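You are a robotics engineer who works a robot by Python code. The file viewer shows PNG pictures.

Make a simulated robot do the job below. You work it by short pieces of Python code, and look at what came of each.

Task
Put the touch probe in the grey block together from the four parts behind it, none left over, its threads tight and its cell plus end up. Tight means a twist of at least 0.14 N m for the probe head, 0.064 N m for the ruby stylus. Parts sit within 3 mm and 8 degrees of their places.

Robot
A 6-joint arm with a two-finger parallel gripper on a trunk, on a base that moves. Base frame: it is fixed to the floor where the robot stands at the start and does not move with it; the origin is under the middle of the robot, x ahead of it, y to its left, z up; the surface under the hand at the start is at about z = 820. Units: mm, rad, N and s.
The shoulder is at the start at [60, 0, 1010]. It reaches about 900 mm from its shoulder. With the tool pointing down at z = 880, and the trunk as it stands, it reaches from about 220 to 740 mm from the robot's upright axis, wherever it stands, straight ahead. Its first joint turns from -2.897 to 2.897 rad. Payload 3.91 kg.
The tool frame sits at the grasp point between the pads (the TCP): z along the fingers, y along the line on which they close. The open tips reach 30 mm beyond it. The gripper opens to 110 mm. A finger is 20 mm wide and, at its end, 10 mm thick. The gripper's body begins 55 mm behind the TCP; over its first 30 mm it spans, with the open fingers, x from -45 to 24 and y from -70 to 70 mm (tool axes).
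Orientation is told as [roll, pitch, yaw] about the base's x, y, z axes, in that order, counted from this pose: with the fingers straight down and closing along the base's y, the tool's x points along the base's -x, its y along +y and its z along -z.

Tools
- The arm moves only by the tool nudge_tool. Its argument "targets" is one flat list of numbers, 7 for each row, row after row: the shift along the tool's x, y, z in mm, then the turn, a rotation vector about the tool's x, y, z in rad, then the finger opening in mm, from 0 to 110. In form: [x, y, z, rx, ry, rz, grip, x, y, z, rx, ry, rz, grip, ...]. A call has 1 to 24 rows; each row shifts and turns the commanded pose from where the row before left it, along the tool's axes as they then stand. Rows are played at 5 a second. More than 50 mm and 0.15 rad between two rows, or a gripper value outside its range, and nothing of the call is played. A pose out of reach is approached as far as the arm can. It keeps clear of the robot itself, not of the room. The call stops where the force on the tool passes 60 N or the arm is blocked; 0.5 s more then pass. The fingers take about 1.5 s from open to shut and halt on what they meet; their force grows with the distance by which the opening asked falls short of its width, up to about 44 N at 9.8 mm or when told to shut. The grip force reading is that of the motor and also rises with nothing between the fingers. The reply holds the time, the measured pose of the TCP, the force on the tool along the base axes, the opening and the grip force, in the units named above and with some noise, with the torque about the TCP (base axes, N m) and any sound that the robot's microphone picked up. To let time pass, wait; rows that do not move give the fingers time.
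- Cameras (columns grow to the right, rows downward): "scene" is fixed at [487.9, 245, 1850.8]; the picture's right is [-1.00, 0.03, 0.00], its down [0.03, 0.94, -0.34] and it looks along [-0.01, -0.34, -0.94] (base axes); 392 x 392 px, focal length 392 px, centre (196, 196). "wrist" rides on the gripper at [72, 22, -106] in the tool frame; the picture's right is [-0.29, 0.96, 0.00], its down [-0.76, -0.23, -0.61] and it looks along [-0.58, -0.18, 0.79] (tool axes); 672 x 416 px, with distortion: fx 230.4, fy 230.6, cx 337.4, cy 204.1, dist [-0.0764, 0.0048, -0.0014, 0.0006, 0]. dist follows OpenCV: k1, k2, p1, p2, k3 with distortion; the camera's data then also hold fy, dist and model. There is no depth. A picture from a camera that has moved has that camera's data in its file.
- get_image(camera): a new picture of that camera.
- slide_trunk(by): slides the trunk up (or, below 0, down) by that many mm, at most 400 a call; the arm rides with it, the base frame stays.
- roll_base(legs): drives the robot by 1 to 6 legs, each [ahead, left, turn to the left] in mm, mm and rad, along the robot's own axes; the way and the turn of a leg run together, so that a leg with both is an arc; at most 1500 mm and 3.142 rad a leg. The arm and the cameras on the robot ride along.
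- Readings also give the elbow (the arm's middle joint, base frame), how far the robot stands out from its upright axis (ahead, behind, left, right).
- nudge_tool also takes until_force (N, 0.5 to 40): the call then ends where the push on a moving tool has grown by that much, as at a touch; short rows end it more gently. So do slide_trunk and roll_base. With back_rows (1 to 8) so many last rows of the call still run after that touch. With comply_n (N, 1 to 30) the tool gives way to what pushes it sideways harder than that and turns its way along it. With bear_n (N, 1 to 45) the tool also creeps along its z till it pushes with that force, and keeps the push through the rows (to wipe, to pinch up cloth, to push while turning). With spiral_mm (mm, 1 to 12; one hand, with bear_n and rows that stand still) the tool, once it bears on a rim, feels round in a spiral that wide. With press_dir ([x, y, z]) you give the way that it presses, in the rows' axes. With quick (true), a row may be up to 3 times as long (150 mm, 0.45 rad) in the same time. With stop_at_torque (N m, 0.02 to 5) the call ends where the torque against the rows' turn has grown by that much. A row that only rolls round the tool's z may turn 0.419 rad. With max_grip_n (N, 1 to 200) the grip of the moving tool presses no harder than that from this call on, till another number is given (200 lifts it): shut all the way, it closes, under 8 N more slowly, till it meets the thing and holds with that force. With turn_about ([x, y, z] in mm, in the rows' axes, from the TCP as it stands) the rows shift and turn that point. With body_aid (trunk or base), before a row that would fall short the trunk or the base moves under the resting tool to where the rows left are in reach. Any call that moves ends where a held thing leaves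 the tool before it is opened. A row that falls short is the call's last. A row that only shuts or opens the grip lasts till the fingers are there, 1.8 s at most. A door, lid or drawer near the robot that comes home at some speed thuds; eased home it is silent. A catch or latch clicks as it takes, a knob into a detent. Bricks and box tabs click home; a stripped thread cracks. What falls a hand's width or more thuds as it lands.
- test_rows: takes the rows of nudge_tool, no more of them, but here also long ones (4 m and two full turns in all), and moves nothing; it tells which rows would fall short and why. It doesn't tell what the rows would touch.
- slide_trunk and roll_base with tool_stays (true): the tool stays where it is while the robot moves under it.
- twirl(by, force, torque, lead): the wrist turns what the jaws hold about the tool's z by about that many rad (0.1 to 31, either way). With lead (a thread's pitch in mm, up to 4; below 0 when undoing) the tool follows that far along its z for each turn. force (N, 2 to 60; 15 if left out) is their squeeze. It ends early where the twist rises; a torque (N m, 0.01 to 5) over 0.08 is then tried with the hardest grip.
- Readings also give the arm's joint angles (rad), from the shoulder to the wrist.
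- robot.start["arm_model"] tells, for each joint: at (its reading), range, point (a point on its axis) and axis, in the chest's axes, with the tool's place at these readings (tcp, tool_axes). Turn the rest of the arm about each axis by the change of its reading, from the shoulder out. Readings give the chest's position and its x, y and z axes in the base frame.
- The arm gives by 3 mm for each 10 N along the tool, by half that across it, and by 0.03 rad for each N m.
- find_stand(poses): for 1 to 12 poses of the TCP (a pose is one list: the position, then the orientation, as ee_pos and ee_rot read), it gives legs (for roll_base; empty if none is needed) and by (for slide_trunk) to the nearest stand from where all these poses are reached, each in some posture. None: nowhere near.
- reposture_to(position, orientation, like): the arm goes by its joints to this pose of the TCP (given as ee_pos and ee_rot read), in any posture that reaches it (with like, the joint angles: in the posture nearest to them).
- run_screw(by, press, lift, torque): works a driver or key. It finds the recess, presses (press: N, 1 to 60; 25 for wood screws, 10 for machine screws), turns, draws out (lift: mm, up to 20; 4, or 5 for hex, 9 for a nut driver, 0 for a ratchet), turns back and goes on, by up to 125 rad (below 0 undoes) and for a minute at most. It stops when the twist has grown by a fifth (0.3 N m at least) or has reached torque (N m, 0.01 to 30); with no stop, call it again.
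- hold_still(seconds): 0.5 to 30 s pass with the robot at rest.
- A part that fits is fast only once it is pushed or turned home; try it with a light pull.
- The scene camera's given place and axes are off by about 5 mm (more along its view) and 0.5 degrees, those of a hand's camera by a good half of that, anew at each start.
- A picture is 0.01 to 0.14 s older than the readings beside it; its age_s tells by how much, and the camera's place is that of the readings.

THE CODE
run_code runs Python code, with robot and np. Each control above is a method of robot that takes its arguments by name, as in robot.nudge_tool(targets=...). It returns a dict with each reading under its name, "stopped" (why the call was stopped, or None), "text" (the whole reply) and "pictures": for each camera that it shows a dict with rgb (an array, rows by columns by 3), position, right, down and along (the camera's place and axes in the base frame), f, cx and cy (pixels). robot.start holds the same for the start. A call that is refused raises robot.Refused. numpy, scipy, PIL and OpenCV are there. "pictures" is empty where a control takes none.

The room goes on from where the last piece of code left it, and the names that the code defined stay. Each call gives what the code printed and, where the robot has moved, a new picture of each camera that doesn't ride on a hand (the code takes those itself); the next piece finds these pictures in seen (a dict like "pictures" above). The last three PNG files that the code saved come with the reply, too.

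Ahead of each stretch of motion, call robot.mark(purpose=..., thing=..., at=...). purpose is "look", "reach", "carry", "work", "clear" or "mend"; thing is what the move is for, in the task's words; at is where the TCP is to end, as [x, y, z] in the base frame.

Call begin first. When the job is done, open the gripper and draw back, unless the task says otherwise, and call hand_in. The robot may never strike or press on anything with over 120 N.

Request:
begin()

```text
The code runs in /workdir/runs/start0.
t: 0.0
ee_pos: [392.4, -67.1, 1174.2]
ee_rot: [-0.002, -0.001, 0.001]
force: [-0.1, 1.2, -0.1]
ft_torque: [0.02, 0.0, -0.02]
width: 110.1
finger_force: 0.1
joint angles: [0.199, 0.086, 0.0, 1.384, 0.0, 1.672, -0.199]
elbow: [62.0, 0.9, 1375.8]
trunk travel left (down, up): [-450.0, 140.0]
robot x, y, heading: [-0.8, -2.0, -0.001]
stands out: [438.0, 296.0, 296.0, 296.0]
chest position: [0.3, 1.0, 1010.5]
chest axes: [[1.0, 0.0, -0.0002], [0.0, 1.0, -0.0003], [0.0002, 0.0003, 1.0]]
at 0 s; pictures: scene
```

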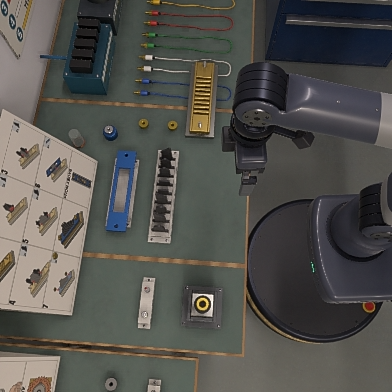

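```python
from PIL import Image
import cv2, json
print({k:(v if k!='pictures' else list(v.keys())) for k,v in robot.start.items()})
s=robot.get_image(camera="scene")
print(s.keys())
sp=s['pictures']['scene']
print({k:v for k,v in sp.items() if k!='rgb'})
Image.fromarray(sp['rgb']).resize((1176,1176),Image.LANCZOS).save('scene.png')
w=robot.get_image(camera="wrist")
wp=w['pictures']['wrist']
print({k:v for k,v in wp.items() if k!='rgb'})
Image.fromarray(wp['rgb']).resize((1344,832),Image.LANCZOS).save('wrist.png')
```

```text
{'stopped': None, 'text': 't: 0.0\nee_pos: [392.4, -67.1, 1174.2]\nee_rot: [-0.002, -0.001, 0.001]\nforce: [-0.1, 1.2, -0.1]\nft_torque: [0.02, 0.0, -0.02]\nwidth: 110.1\nfinger_force: 0.1\njoint angles: [0.199, 0.086, 0.0, 1.384, 0.0, 1.672, -0.199]\nelbow: [62.0, 0.9, 1375.8]\ntrunk travel left (down, up): [-450.0, 140.0]\nrobot x, y, heading: [-0.8, -2.0, -0.001]\nstands out: [438.0, 296.0, 296.0, 296.0]\nchest position: [0.3, 1.0, 1010.5]\nchest axes: [[1.0, 0.0, -0.0002], [0.0, 1.0, -0.0003], [0.0002, 0.0003, 1.0]]', 't': 0.0, 'ee_pos': [392.4, -67.1, 1174.2], 'ee_rot': [-0.002, -0.001, 0.001], 'force': [-0.1, 1.2, -0.1], 'ft_torque': [0.02, 0.0, -0.02], 'width': 110.1, 'finger_force': 0.1, 'joint angles': [0.199, 0.086, 0.0, 1.384, 0.0, 1.672, -0.199], 'elbow': [62.0, 0.9, 1375.8], 'trunk travel left (down, up)': [-450.0, 140.0], 'robot x, y, heading': [-0.8, -2.0, -0.001], 'stands out': [438.0, 296.0, 296.0, 296.0], 'chest position': [0.3, 1.0, 1010.5], 'chest axes': [[1.0, 0.0, -0.0002], [0.0, 1.0, -0.0003], [0.0002, 0.0003, 1.0]], 'pictures': ['scene', 'wrist'], 'arm_model': {'at': [0.19879, 0.08552, 0.0, 1.3837, 0.0, 1.67237, -0.19879], 'range': [[-2.86234, 2.86234], [-1.46608, 2.05949], [0.0, 0.0], [0.03491, 2.6529], [-2.86234, 2.86234],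 [-2.00713, 2.00713], [-3.00197, 3.00197]], 'point': [[59.8, -0.3, -165.5], [59.8, -0.3, 0.2], [68.9, -2.2, 109.0], [60.8, -0.7, 365.4], [168.7, -22.4, 346.5], [391.5, -67.3, 369.7], [391.5, -67.3, 299.7]], 'axis': [[0.0002, 0.0003, -1.0], [0.1974, 0.9803, 0.0004], [0.0, 0.0, 0.0], [0.1974, 0.9803, 0.0004], [0.9752, -0.1964, 0.1016], [0.1974, 0.9803, 0.0003], [0.0002, 0.0003, -1.0]], 'slides': [False, False, False, False, False, False, False], 'tcp': [391.6, -67.2, 164.7], 'tool_axes': [[-1.0, -0.0001, -0.0002], [-0.0001, 1.0, 0.0003], [0.0002, 0.0003, -1.0]]}}
dict_keys(['stopped', 'text', 'taken', 'pictures'])
{'position': array([ 487.9,  245. , 1850.8]), 'right': array([-0.9995,  0.0302,  0.    ]), 'down': array([ 0.0285,  0.9409, -0.3374]), 'along': array([-0.0102, -0.3372, -0.9414]), 'f': 392.2, 'cx': 196.0, 'cy': 196.0, 'age_s': 0.099}
{'position': array([ 319.4,  -44.4, 1279.8]), 'right': array([ 2.90e-01,  9.57e-01, -3.00e-04]), 'down': array([ 0.7606, -0.2303,  0.607 ]), 'along': array([ 0.5807, -0.1763, -0.7947]), 'f': 230.4, 'cx': 337.4, 'cy': 204.1, 'fy': 230.6, 'dist': array([-0.0764,  0.0048, -0.0014,  0.0006,  0.    ]), 'model': 'radial', 'age_s': 0.022}
at 0 s; pictures: scene.png, wrist.png
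```

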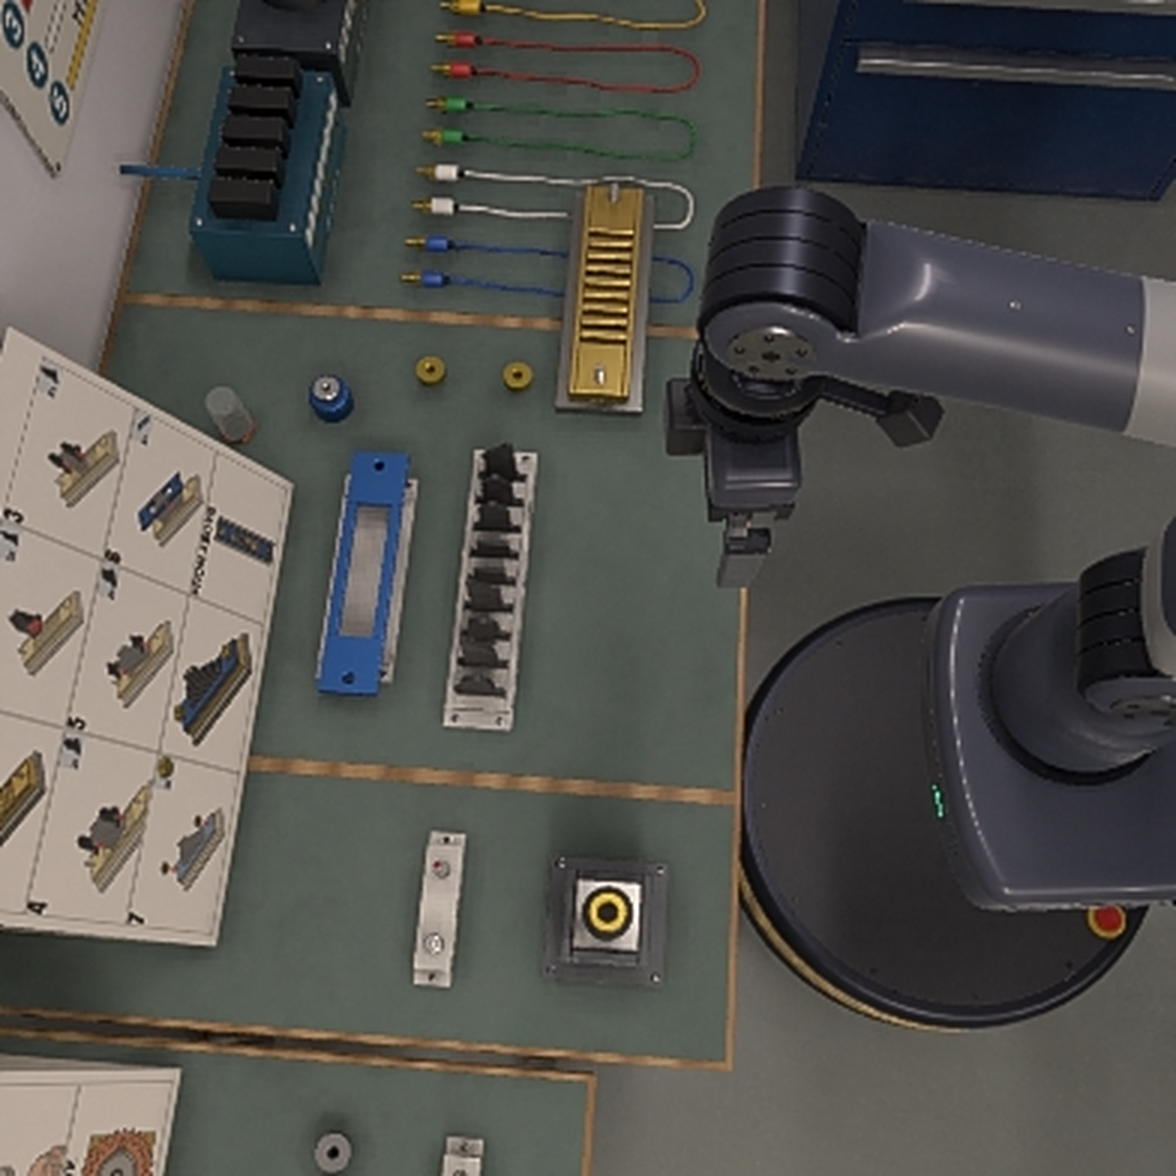

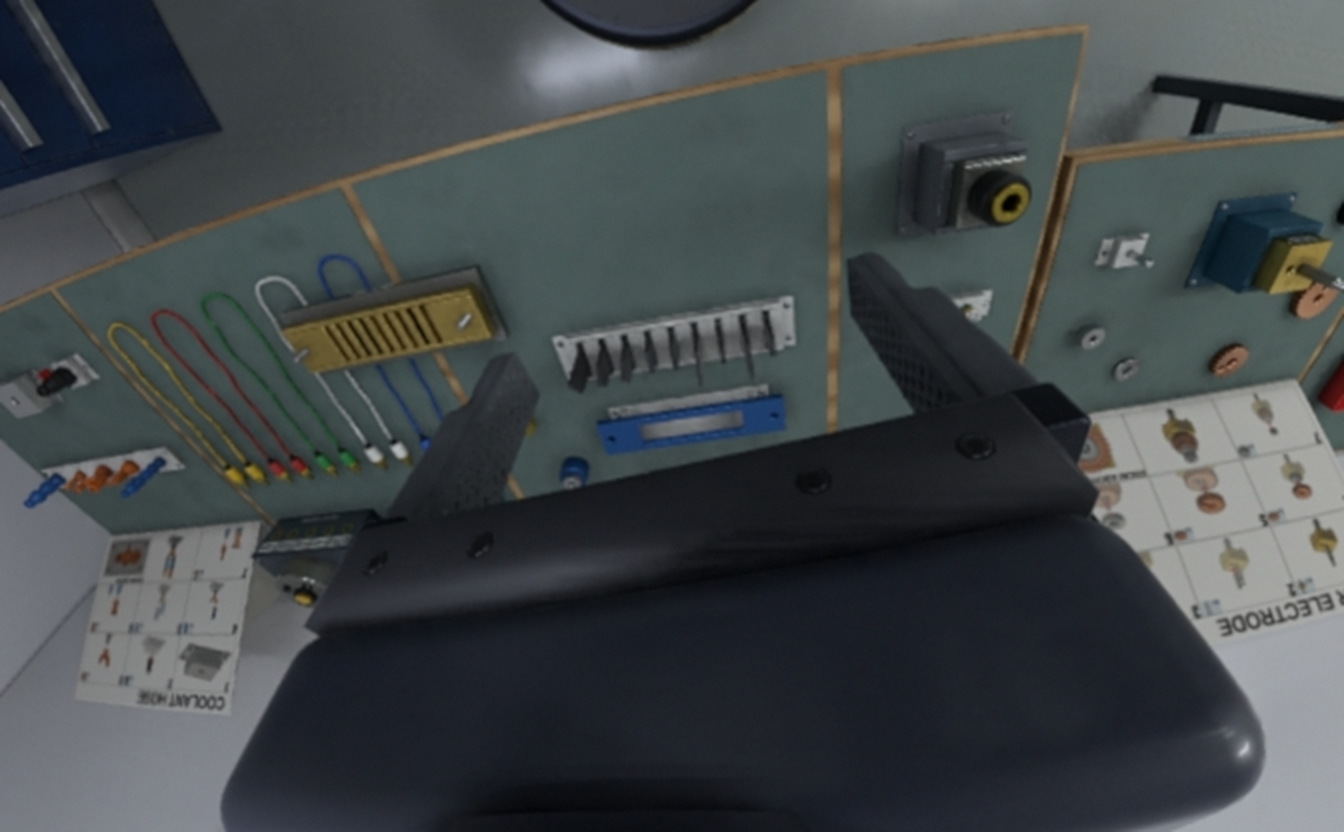

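```python
def crop(p,x0,y0,x1,y1,k,name):
    rgb=p['rgb'] if isinstance(p,dict) else p
    im=Image.fromarray(rgb).crop((x0,y0,x1,y1)).resize((int((x1-x0)*k),int((y1-y0)*k)),Image.BICUBIC); im.save(name)
acc=np.mean([robot.get_image(camera="scene")['pictures']['scene']['rgb'].astype(float) for i in range(8)],axis=0).astype(np.uint8)
crop(acc,110,255,240,345,9,'a.png')
crop(acc,0,240,260,392,5,'b.png')
crop(wp,420,30,560,190,7,'c.png')
def ray(p,u,v):
    x=(u-p['cx'])/p['f']; y=(v-p['cy'])/p.get('fy',p['f'])
    if 'dist' in p:
        K=np.array([[p['f'],0,p['cx']],[0,p['fy'],p['cy']],[0,0,1]])
        x,y=cv2.undistortPointsIter(np.array([[[u,v]]],float),K,np.array(p['dist']),None,None,(3,100,1e-9))[0,0]
    d=np.array(p['along'])+x*np.array(p['right'])+y*np.array(p['down'])
    return np.array(p['position'],float),d/np.linalg.norm(d)
def onz(p,u,v,z):
    o,d=ray(p,u,v); return o+d*(z-o[2])/d[2]
def tri(obs):
    A=np.zeros((3,3));b=np.zeros(3)
    for p,u,v in obs:
        o,d=ray(p,u,v);M=np.eye(3)-np.outer(d,d);A+=M;b+=M@o
    X=np.linalg.solve(A,b)
    return X,[np.linalg.norm(np.cross(X-ray(p,u,v)[0],ray(p,u,v)[1])) for p,u,v in obs]
def proj(p,X):
    X=np.atleast_2d(np.array(X,float))-np.array(p['position'])
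    R=np.array([p['right'],p['down'],p['along']]);c=X@R.T
    K=np.array([[p['f'],0,p['cx']],[0,p.get('fy',p['f']),p['cy']],[0,0,1]])
    return cv2.projectPoints(c,np.zeros(3),np.zeros(3),K,np.array(p.get('dist',np.zeros(5)),float))[0][:,0]
print(tri([(sp,607/3,913/3),(wp,1011/2,202/2)]))
print(onz(sp,441/3,868/3,840),onz(sp,434/3,943/3,840))
print(onz(sp,560/3,862/3,825),onz(sp,657/3,978/3,825))
```

```text
(array([469.14576208, 177.31133507, 921.14266332]), [np.float64(2.5392232416180165), np.float64(2.5392232416179628)])
[608.06118742 129.1845211  840.        ] [613.10585574 189.51118963 840.        ]
[508.23795562 125.51395515 825.        ] [430.07895118 222.05866249 825.        ]
at 0 s; pictures: a.png, b.png, c.png
```

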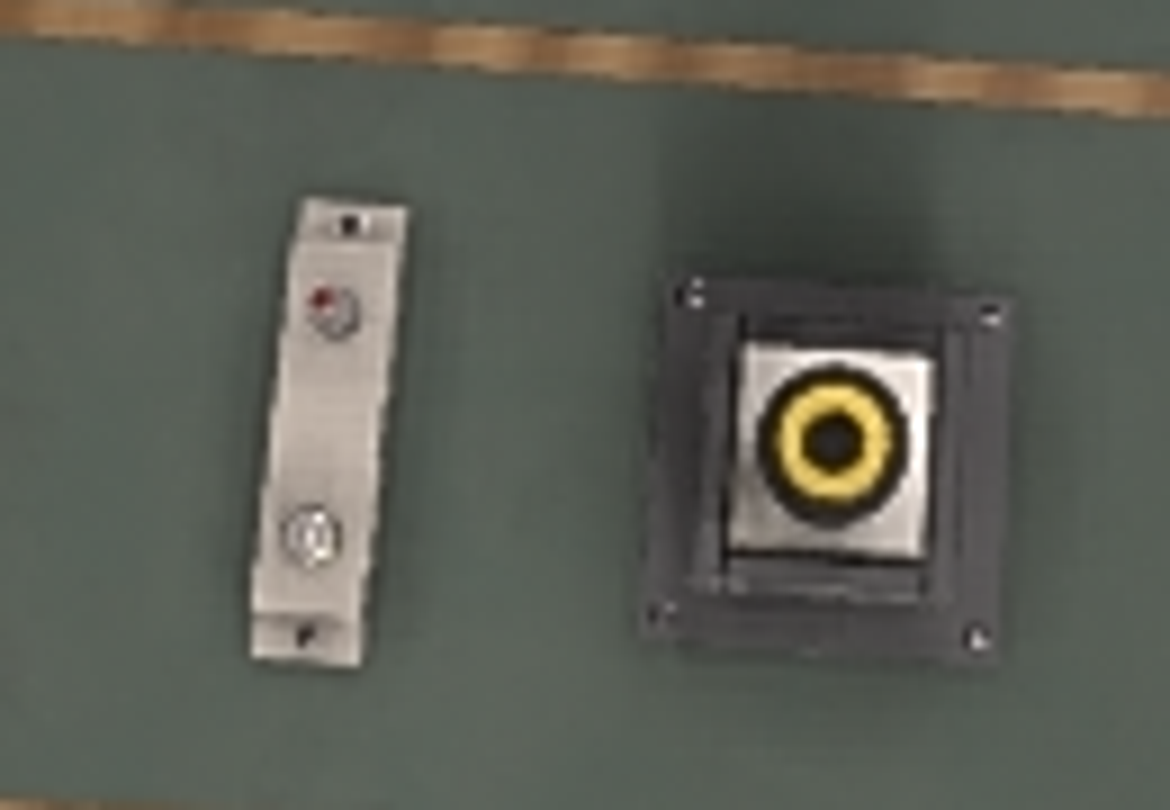

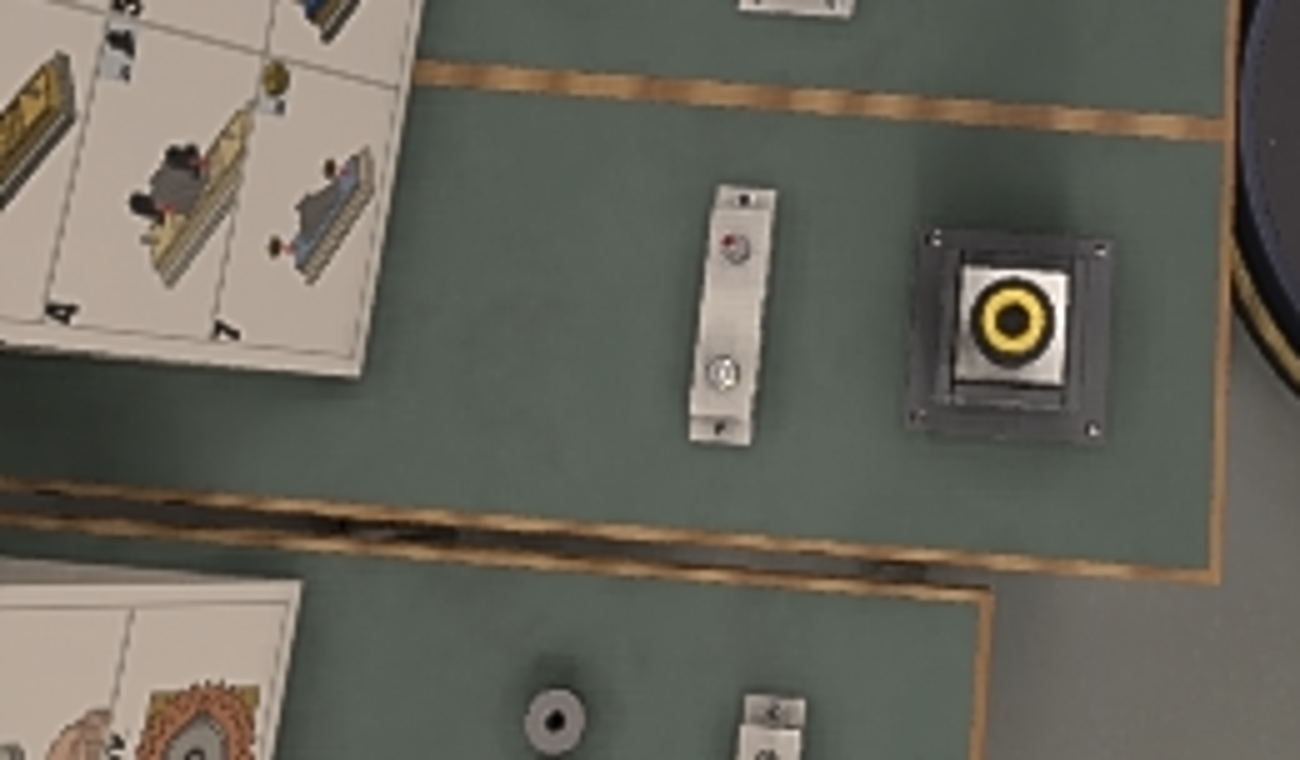

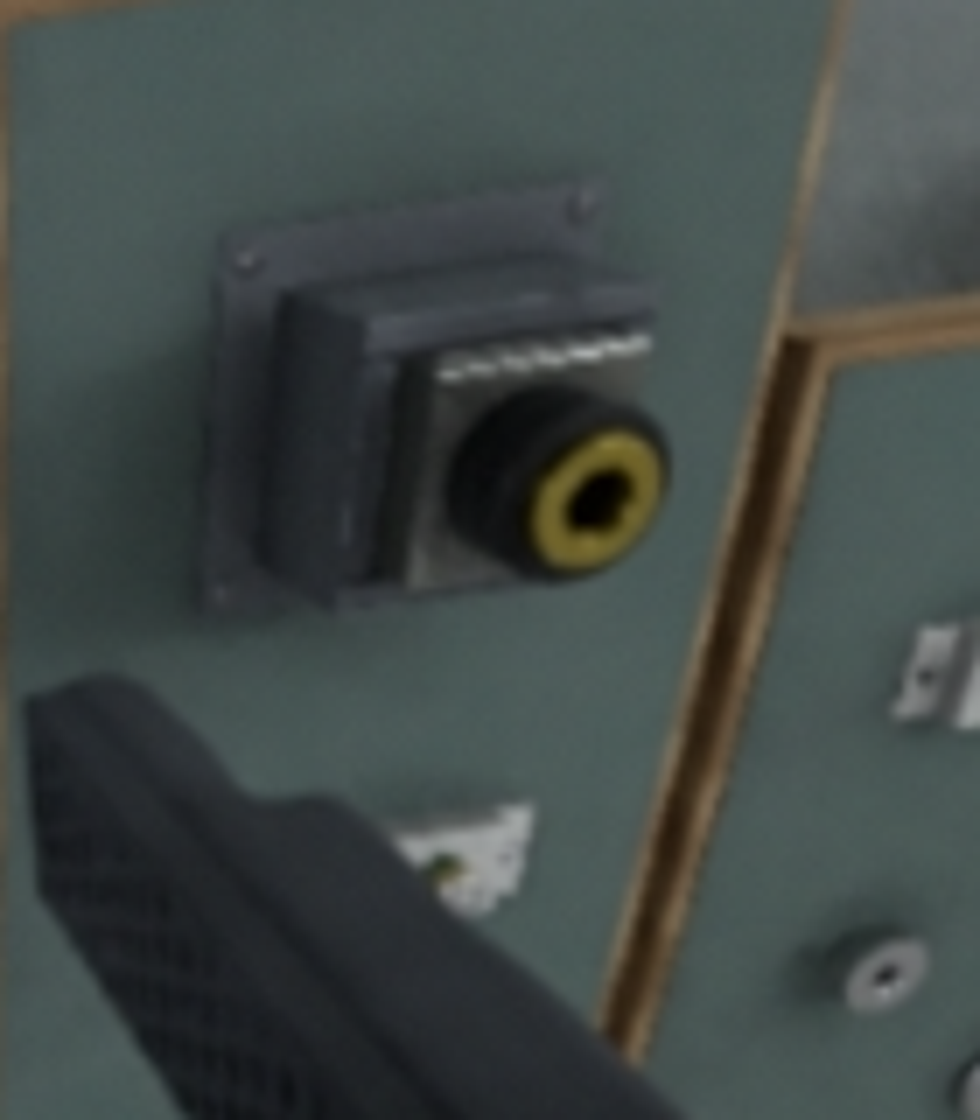

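```python
crop(acc,50,100,200,200,8,'a.png')
a2=acc.astype(float)[255:355,50:180]
a2=np.clip((a2-60)*3.5,0,255).astype(np.uint8)
Image.fromarray(a2).resize((130*9,900),Image.BICUBIC).save('b.png')
wacc=np.mean([robot.get_image(camera="wrist")['pictures']['wrist']['rgb'].astype(float) for i in range(6)],axis=0).astype(np.uint8)
crop(np.clip(wacc*1.4,0,255).astype(np.uint8),0,120,340,380,4,'c.png')
for uv in [(110,132),(76,140),(143,123),(172,125),(97,162),(72,314),(243,354),(245,265),(0,337),(83,254)]:
    print(uv,onz(sp,*uv,820).round())
```

```text
(110, 132) [ 726. -333.  820.]
(76, 140) [ 824. -310.  820.]
(143, 123) [ 628. -361.  820.]
(172, 125) [ 542. -351.  820.]
(97, 162) [ 759. -237.  820.]
(72, 314) [799. 182. 820.]
(243, 354) [375. 289. 820.]
(245, 265) [354.  72. 820.]
(0, 337) [972. 231. 820.]
(83, 254) [781.  30. 820.]
at 0 s; pictures: a.png, b.png, c.png
```

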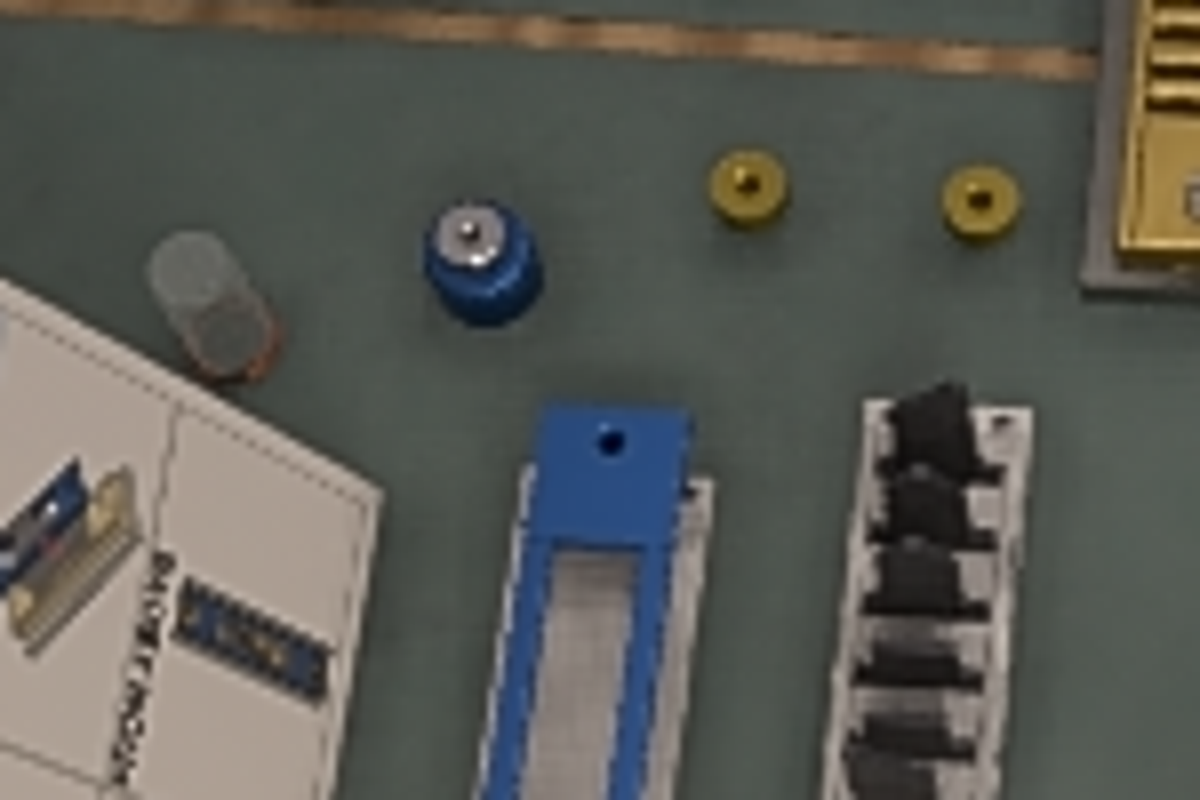

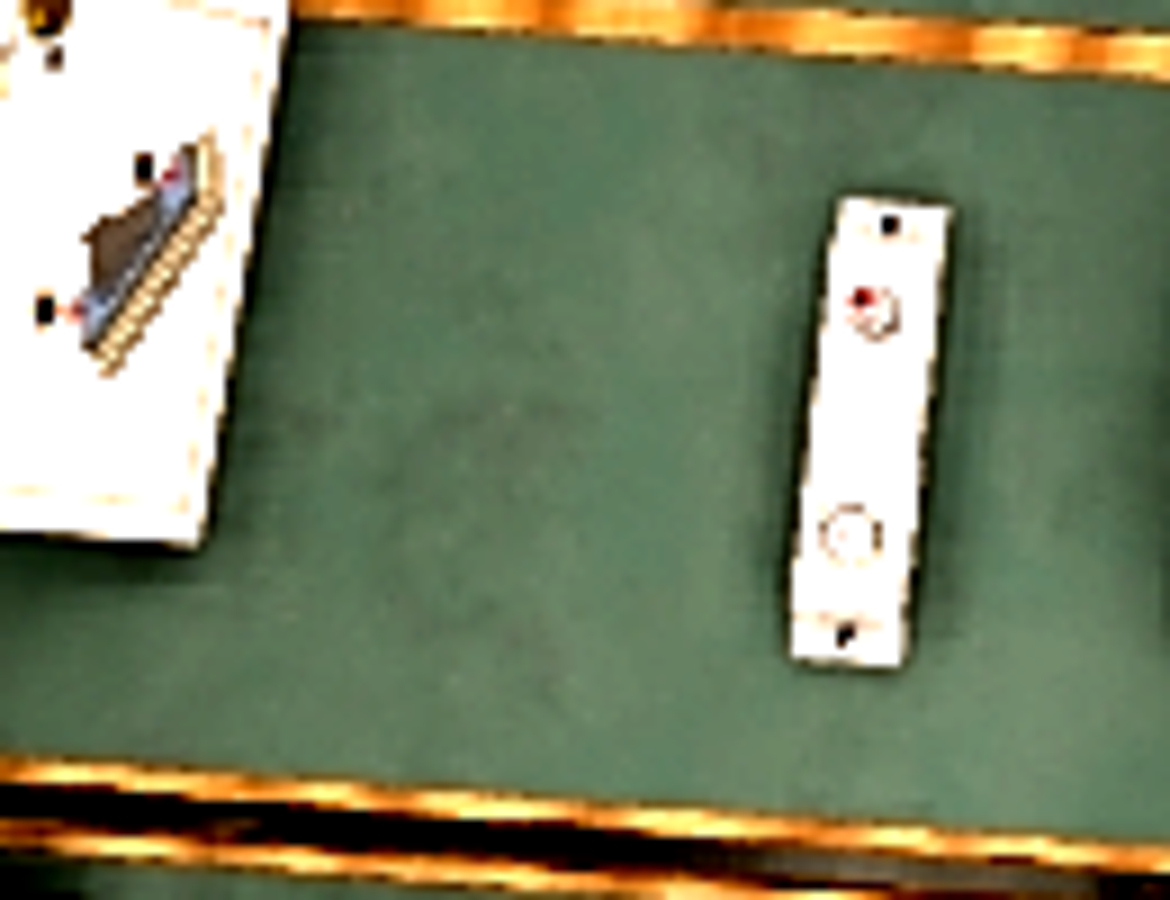

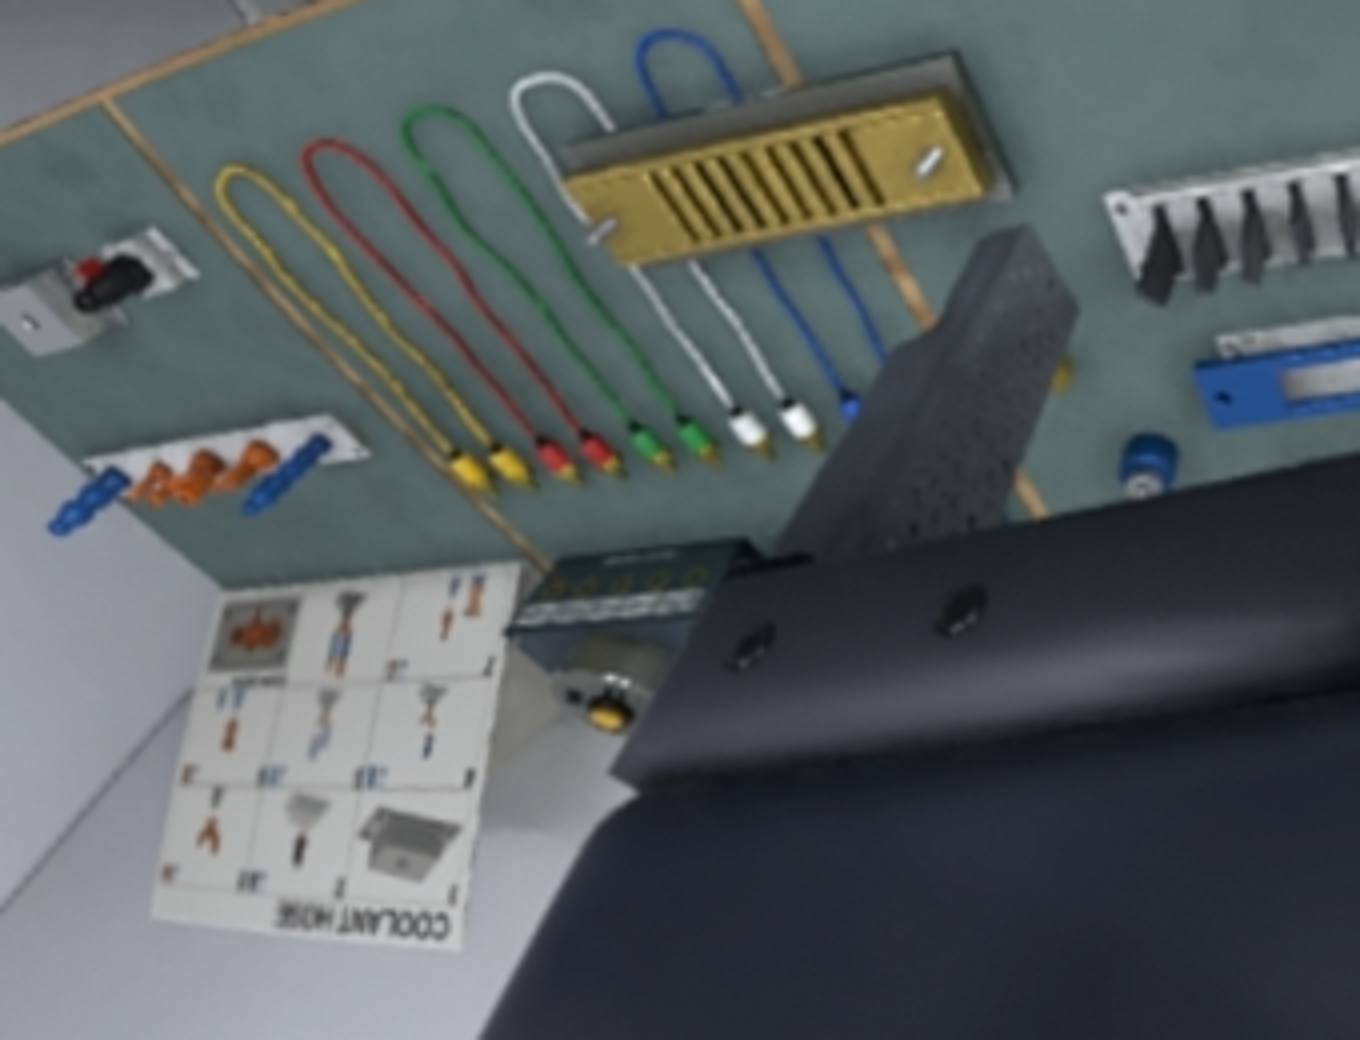

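```python
from scipy.spatial.transform import Rotation as Rot, Slerp
R0=np.diag([-1.,1,-1])
def RR(rpy): return Rot.from_euler('xyz',rpy).as_matrix()@R0
def rpy_of(R): return Rot.from_matrix(R@R0.T).as_euler('xyz')
S={'r':robot.start,'g':110.}
def show(r):
    print({k:r.get(k) for k in ['t','ee_pos','ee_rot','force','ft_torque','width','finger_force','stopped']}, r.get('joint angles'))
def upd(r):
    S['r']=r; return r
def cur(): return np.array(S['r']['ee_pos'],float),RR(S['r']['ee_rot'])
def rows_from(poses,p0=None,R_0=None):
    p,R=cur()
    if p0 is not None: p=np.array(p0,float)
    if R_0 is not None: R=R_0
    out=[]
    for q,Q,g in poses:
        out+=list(R.T@(np.array(q)-p))+list(Rot.from_matrix(R.T@Q).as_rotvec())+[float(g)]
        p,R=np.array(q,float),Q
    return [float(v) for v in out]
def path(way,rpy=None,g=None,step=42,rstep=0.13,n=None,blend=25,gend=1.0,rwin=(0,1)):
    # smooth path through waypoints, turning the hand and moving the fingers on the way
    p,R=cur(); Q=R if rpy is None else (RR(rpy) if np.ndim(rpy)==1 else rpy)
    g0=S['g']; g=g0 if g is None else g
    P=[p]+[np.array(w,float) for w in way]
    pts=[P[0]]
    for i in range(1,len(P)-1):
        a,b,c=P[i-1],P[i],P[i+1]
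        d=min(blend,np.linalg.norm(b-a)/2,np.linalg.norm(c-b)/2)
        s=b+(a-b)/np.linalg.norm(a-b)*d; e=b+(c-b)/np.linalg.norm(c-b)*d
        for t in np.linspace(0,1,9): pts.append((1-t)**2*s+2*t*(1-t)*b+t*t*e)
    pts.append(P[-1]); pts=np.array(pts)
    L=np.r_[0,np.cumsum(np.linalg.norm(np.diff(pts,axis=0),axis=1)+1e-9)]
    rv=Rot.from_matrix(R.T@Q).as_rotvec(); ang=np.linalg.norm(rv)
    def prof(n):
        w=np.array([min(1,(i+1)/2.5,(n-i)/2.5) for i in range(n)]); return np.cumsum(w)/w.sum()
    if n is None:
        n=1
        while True:
            m=np.diff(np.r_[0,prof(n)]).max()
            if m*L[-1]<=step and m*ang/(rwin[1]-rwin[0])<=rstep and (n>=2 or L[-1]<8): break
            n+=1
    poses=[]
    for s in prof(n):
        q=np.array([np.interp(s*L[-1],L,pts[:,k]) for k in range(3)])
        sr=np.clip((s-rwin[0])/(rwin[1]-rwin[0]),0,1)
        poses.append((q,R@Rot.from_rotvec(rv*sr).as_matrix(),g0+(g-g0)*min(1,s/gend)))
    return poses
def play(poses,**kw):
    rows=rows_from(poses); r=None
    for i in range(0,len(rows),7*24):
        r=upd(robot.nudge_tool(targets=rows[i:i+7*24],**kw))
        if r['stopped']: break
    S['g']=poses[-1][2]; show(r); return r
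def go(way,rpy=None,g=None,kw={},**k): return play(path(way,rpy,g,**k),**kw)
def pic(cam='wrist',n=4):
    ps=[robot.get_image(camera=cam)['pictures'][cam] for i in range(n)]
    p=dict(ps[-1]); p['rgb']=np.mean([q['rgb'].astype(float) for q in ps],axis=0).round().astype(np.uint8)
    for k in ['position','right','down','along']: p[k]=np.mean([q[k] for q in ps],axis=0)
    return p
def view(p,name='w.png',k=2,gain=1.3):
    Image.fromarray(np.clip(p['rgb']*float(gain),0,255).astype(np.uint8)).resize((p['rgb'].shape[1]*k,p['rgb'].shape[0]*k),Image.BICUBIC).save(name)
print(robot.find_stand(poses=[[726,-333,870,0,0,0],[824,-310,880,0,0,0]]))
print(robot.find_stand(poses=[[726,-333,870,0,0,0],[824,-310,880,0,0,0],[469,177,960,0,0,0],[610,190,870,0,0,0]]))
robot.mark(purpose="reach",thing="cell",at=[545,165,1000])
r=go([[545,165,1000]],[0,0,0],80)
print(r['text'])
w1=pic(); view(w1)
```

```text
{'stopped': None, 'text': 'legs: [[225.0, -150.0, 0.0]]\nby: 100.0', 'legs': [[225.0, -150.0, 0.0]], 'by': 100.0, 'pictures': {}}
{'stopped': None, 'text': 'legs: [[225.0, -150.0, 0.0]]\nby: 100.0', 'legs': [[225.0, -150.0, 0.0]], 'by': 100.0, 'pictures': {}}
{'t': 3.2, 'ee_pos': [546.0, 164.3, 1000.2], 'ee_rot': [0.001, 0.003, -0.004], 'force': [0.0, 0.1, 0.9], 'ft_torque': [-0.03, -0.01, -0.02], 'width': 80.1, 'finger_force': 0.0, 'stopped': None} [-0.325, 0.642, 0.0, 1.182, 0.003, 1.319, 0.328]
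t: 3.2
ee_pos: [546.0, 164.3, 1000.2]
ee_rot: [0.001, 0.003, -0.004]
force: [0.0, 0.1, 0.9]
ft_torque: [-0.03, -0.01, -0.02]
width: 80.1
finger_force: 0.0
joint angles: [-0.325, 0.642, 0.0, 1.182, 0.003, 1.319, 0.328]
elbow: [243.3, 62.3, 1318.7]
joints allow a turn about the tool's z of: [2.618, -3.316]
trunk travel left (down, up): [-450.0, 140.0]
robot x, y, heading: [-0.8, -2.0, -0.001]
stands out: [595.0, 296.0, 296.0, 296.0]
chest position: [0.8, 0.5, 1009.9]
chest axes: [[1.0, 0.0, -0.0008], [0.0, 1.0, -0.0008], [0.0008, 0.0008, 1.0]]
at 3 s; pictures: scene, w.png
```

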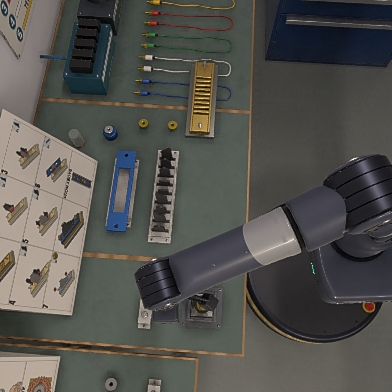

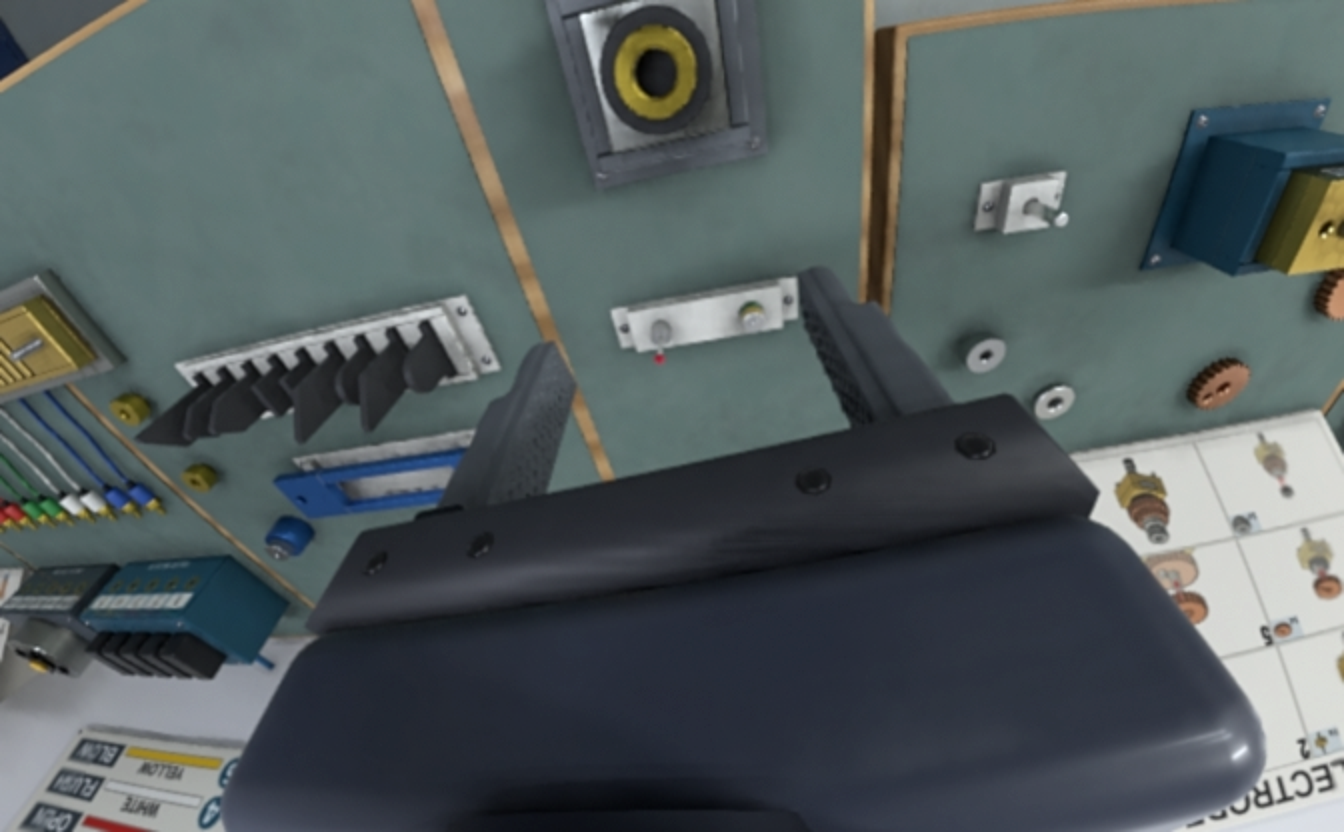

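```python
w1=pic(n=10)
crop(w1,295,125,415,195,11,'a.png')
crop(np.clip(w1['rgb']*1.6,0,255).astype(np.uint8),265,0,395,100,9,'b.png')
crop(np.clip(w1['rgb']*1.3,0,255).astype(np.uint8),115,240,185,300,12,'c.png')
print(w1['position'])
```

```text
[ 473.9  186.2 1106.3]
at 3 s; pictures: a.png, b.png, c.png
```

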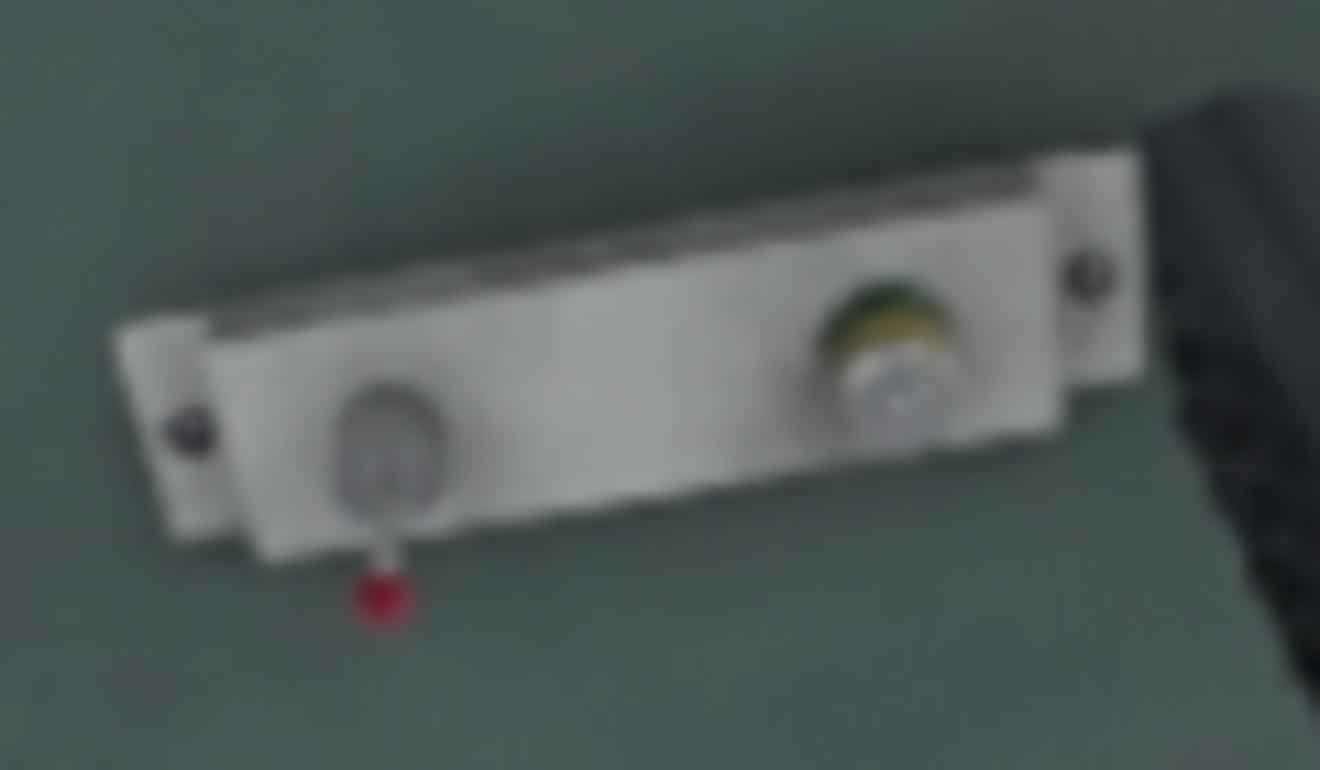

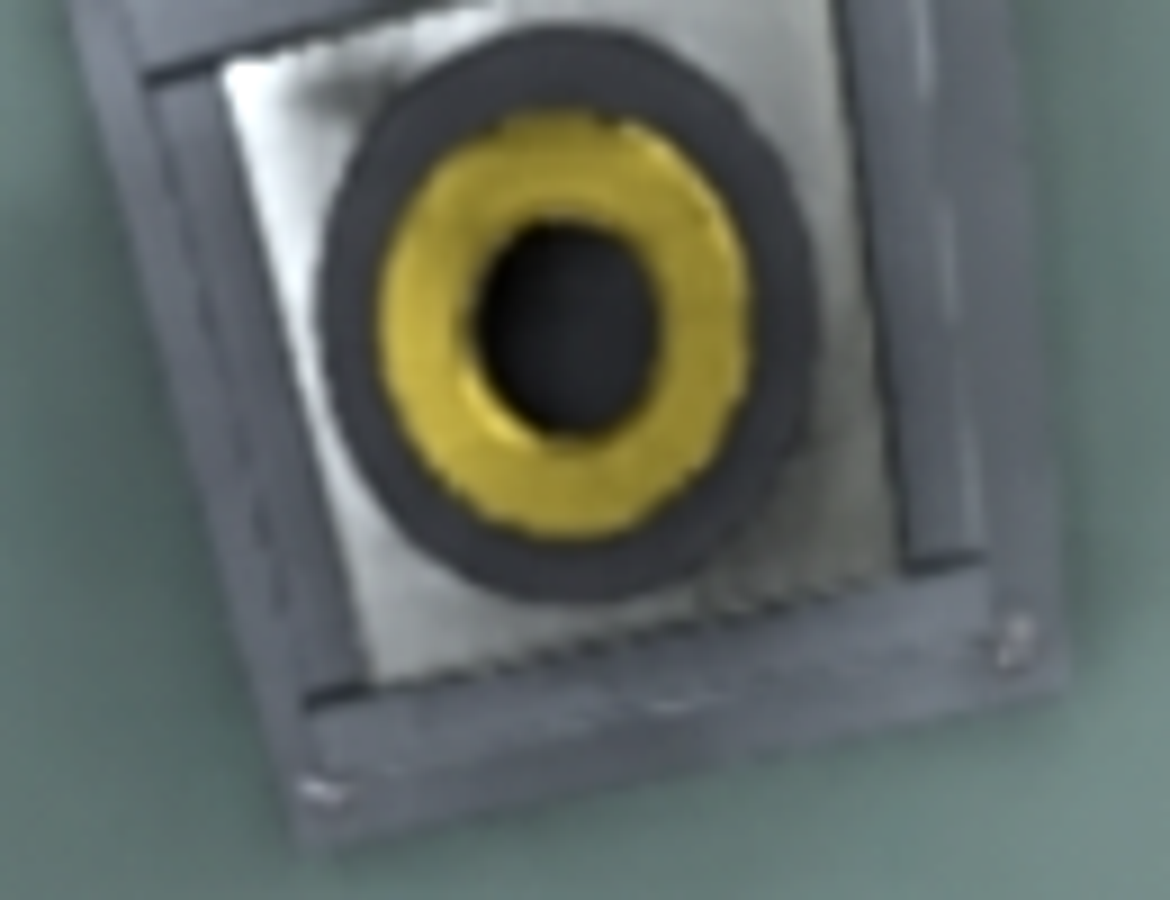

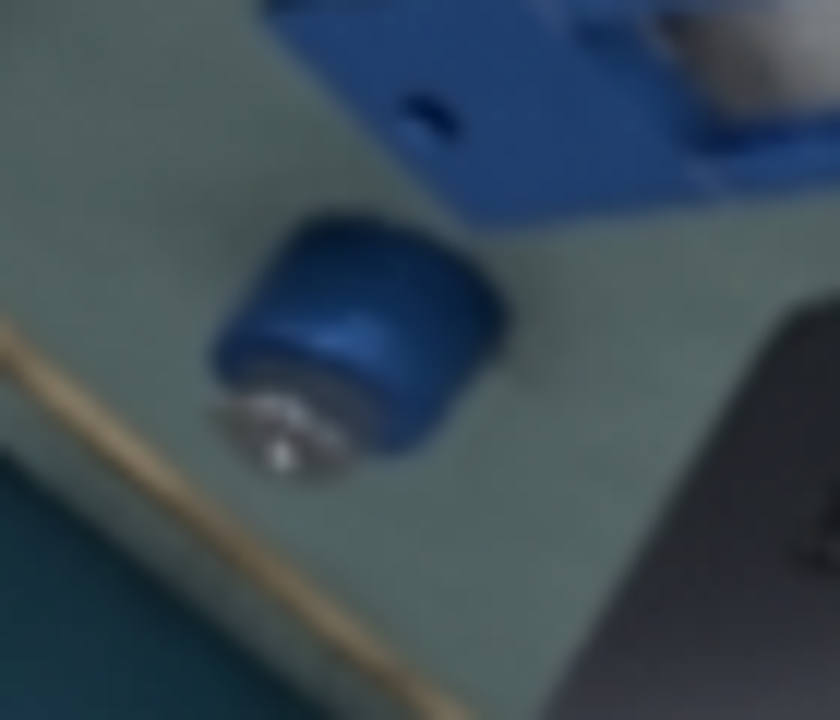

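```python
wp['rgb']=wacc; sp['rgb']=acc
def c1(X,Y): return (295+X/11,125+Y/11)
def cs(X,Y): return (110+X/9,255+Y/9)
print('cell',tri([(w1,*c1(897,393)),(sp,*cs(312,535))]))
print('ruby',tri([(w1,*c1(382,598)),(sp,*cs(322,298))]))
print('screwL',tri([(w1,*c1(192,433)),(sp,*cs(349,225))]))
print('screwR',tri([(w1,*c1(1090,275)),(sp,*cs(305,635))]))
print('bore',tri([(w1,265+566/9,327/9),(wp,420+600/7,30+500/7)]))
print('head',tri([(w1,115+283/12,240+452/12),(sp,50+469/8,100+233/8)]))
print('head',tri([(w1,115+283/12,240+452/12),(wp,1142/4,120+485/4)]))
for z in (820,830,840,850): print(z,onz(w1,*c1(192,433),z),onz(w1,*c1(1090,275),z),onz(w1,*c1(897,393),z))
for z in (910,920,930):
    print(z,[onz(w1,265+X/9,Y/9,z).round(1) for X,Y in [(378,327),(752,327),(473,327),(662,327),(318,315),(818,315)]])
# plate screw in both wrist views
print(tri([(w1,265+325/9,792/9),(wp,420+220/7,30+595/7)]))
print(tri([(w1,985/2,355/2),(wp,1090/2,337/2)]))
```

```text
cell (array([611.47800724, 192.40525416, 849.31867225]), [np.float64(2.166158014313741), np.float64(2.1661580143137336)])
ruby (array([608.34616576, 132.23934469, 868.05638655]), [np.float64(2.9175642878381853), np.float64(2.9175642878381756)])
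screwL (array([607.72873732, 105.27542665, 814.43474322]), [np.float64(2.8726129674506877), np.float64(2.872612967450642)])
screwR (array([615.26963407, 217.85554062, 827.12445264]), [np.float64(2.6049298759923456), np.float64(2.6049298759924153)])
bore (array([470.94372177, 180.74060434, 916.88488177]), [np.float64(1.7312104728670945), np.float64(1.731210472866949)])
head (array([ 726.17575952, -328.31946001,  844.22672069]), [np.float64(2.122427867576593), np.float64(2.1224278675767594)])
head (array([ 717.78821528, -311.51047035,  850.09494123]), [np.float64(3.199668739039197), np.float64(3.1996687390392675)])
820 [606.05028538 109.5122456  820.        ] [617.78991376 221.1133498  820.        ] [626.5725544  195.46027872 820.        ]
830 [601.43448778 112.19082591 830.        ] [612.76406975 219.89388246 830.        ] [621.23994684 195.13683203 830.        ]
840 [596.81869017 114.86940623 840.        ] [607.73822575 218.67441513 840.        ] [615.90733928 194.81338535 840.        ]
850 [592.20289257 117.54798654 850.        ] [602.71238175 217.45494779 850.        ] [610.57473173 194.48993866 850.        ]
910 [array([467.9, 165.5, 910. ]), array([476.6, 193.6, 910. ]), array([470.1, 172.6, 910. ]), array([474.6, 186.8, 910. ]), array([465.6, 161.3, 910. ]), array([477.4, 198.7, 910. ])]
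920 [array([468.2, 166.5, 920. ]), array([476.5, 193.2, 920. ]), array([470.3, 173.3, 920. ]), array([474.5, 186.8, 920. ]), array([466.1, 162.5, 920. ]), array([477.2, 198.1, 920. ])]
930 [array([468.5, 167.6, 930. ]), array([476.4, 192.8, 930. ]), array([470.5, 174. , 930. ]), array([474.5, 186.7, 930. ]), array([466.5, 163.8, 930. ]), array([477. , 197.5, 930. ])]
(array([508.65508937, 132.71117307, 823.06373136]), [np.float64(1.4443651690734227), np.float64(1.4443651690733998)])
(array([688.7177374 , 347.8432066 , 834.07345887]), [np.float64(2.068956553569638), np.float64(2.0689565535697185)])
at 3 s; pictures: none, as the robot has not moved
```

```python
robot.mark(purpose="reach",thing="cell",at=[611,194,900])
r=go([[590,186,960],[611,194,900]],[0,0,0],40)
w2=pic(n=10); view(w2)
crop(np.clip(w2['rgb']*1.3,0,255).astype(np.uint8),230,110,430,240,6,'a.png')
```

```text
{'t': 4.8, 'ee_pos': [609.0, 194.7, 901.4], 'ee_rot': [-0.004, -0.002, 0.003], 'force': [-0.3, 0.6, -0.3], 'ft_torque': [-0.01, 0.0, 0.01], 'width': 40.3, 'finger_force': 0.1, 'stopped': None} [-0.342, 0.939, 0.0, 0.979, -0.003, 1.222, 0.342]
at 5 s; pictures: scene, w.png, a.png
```

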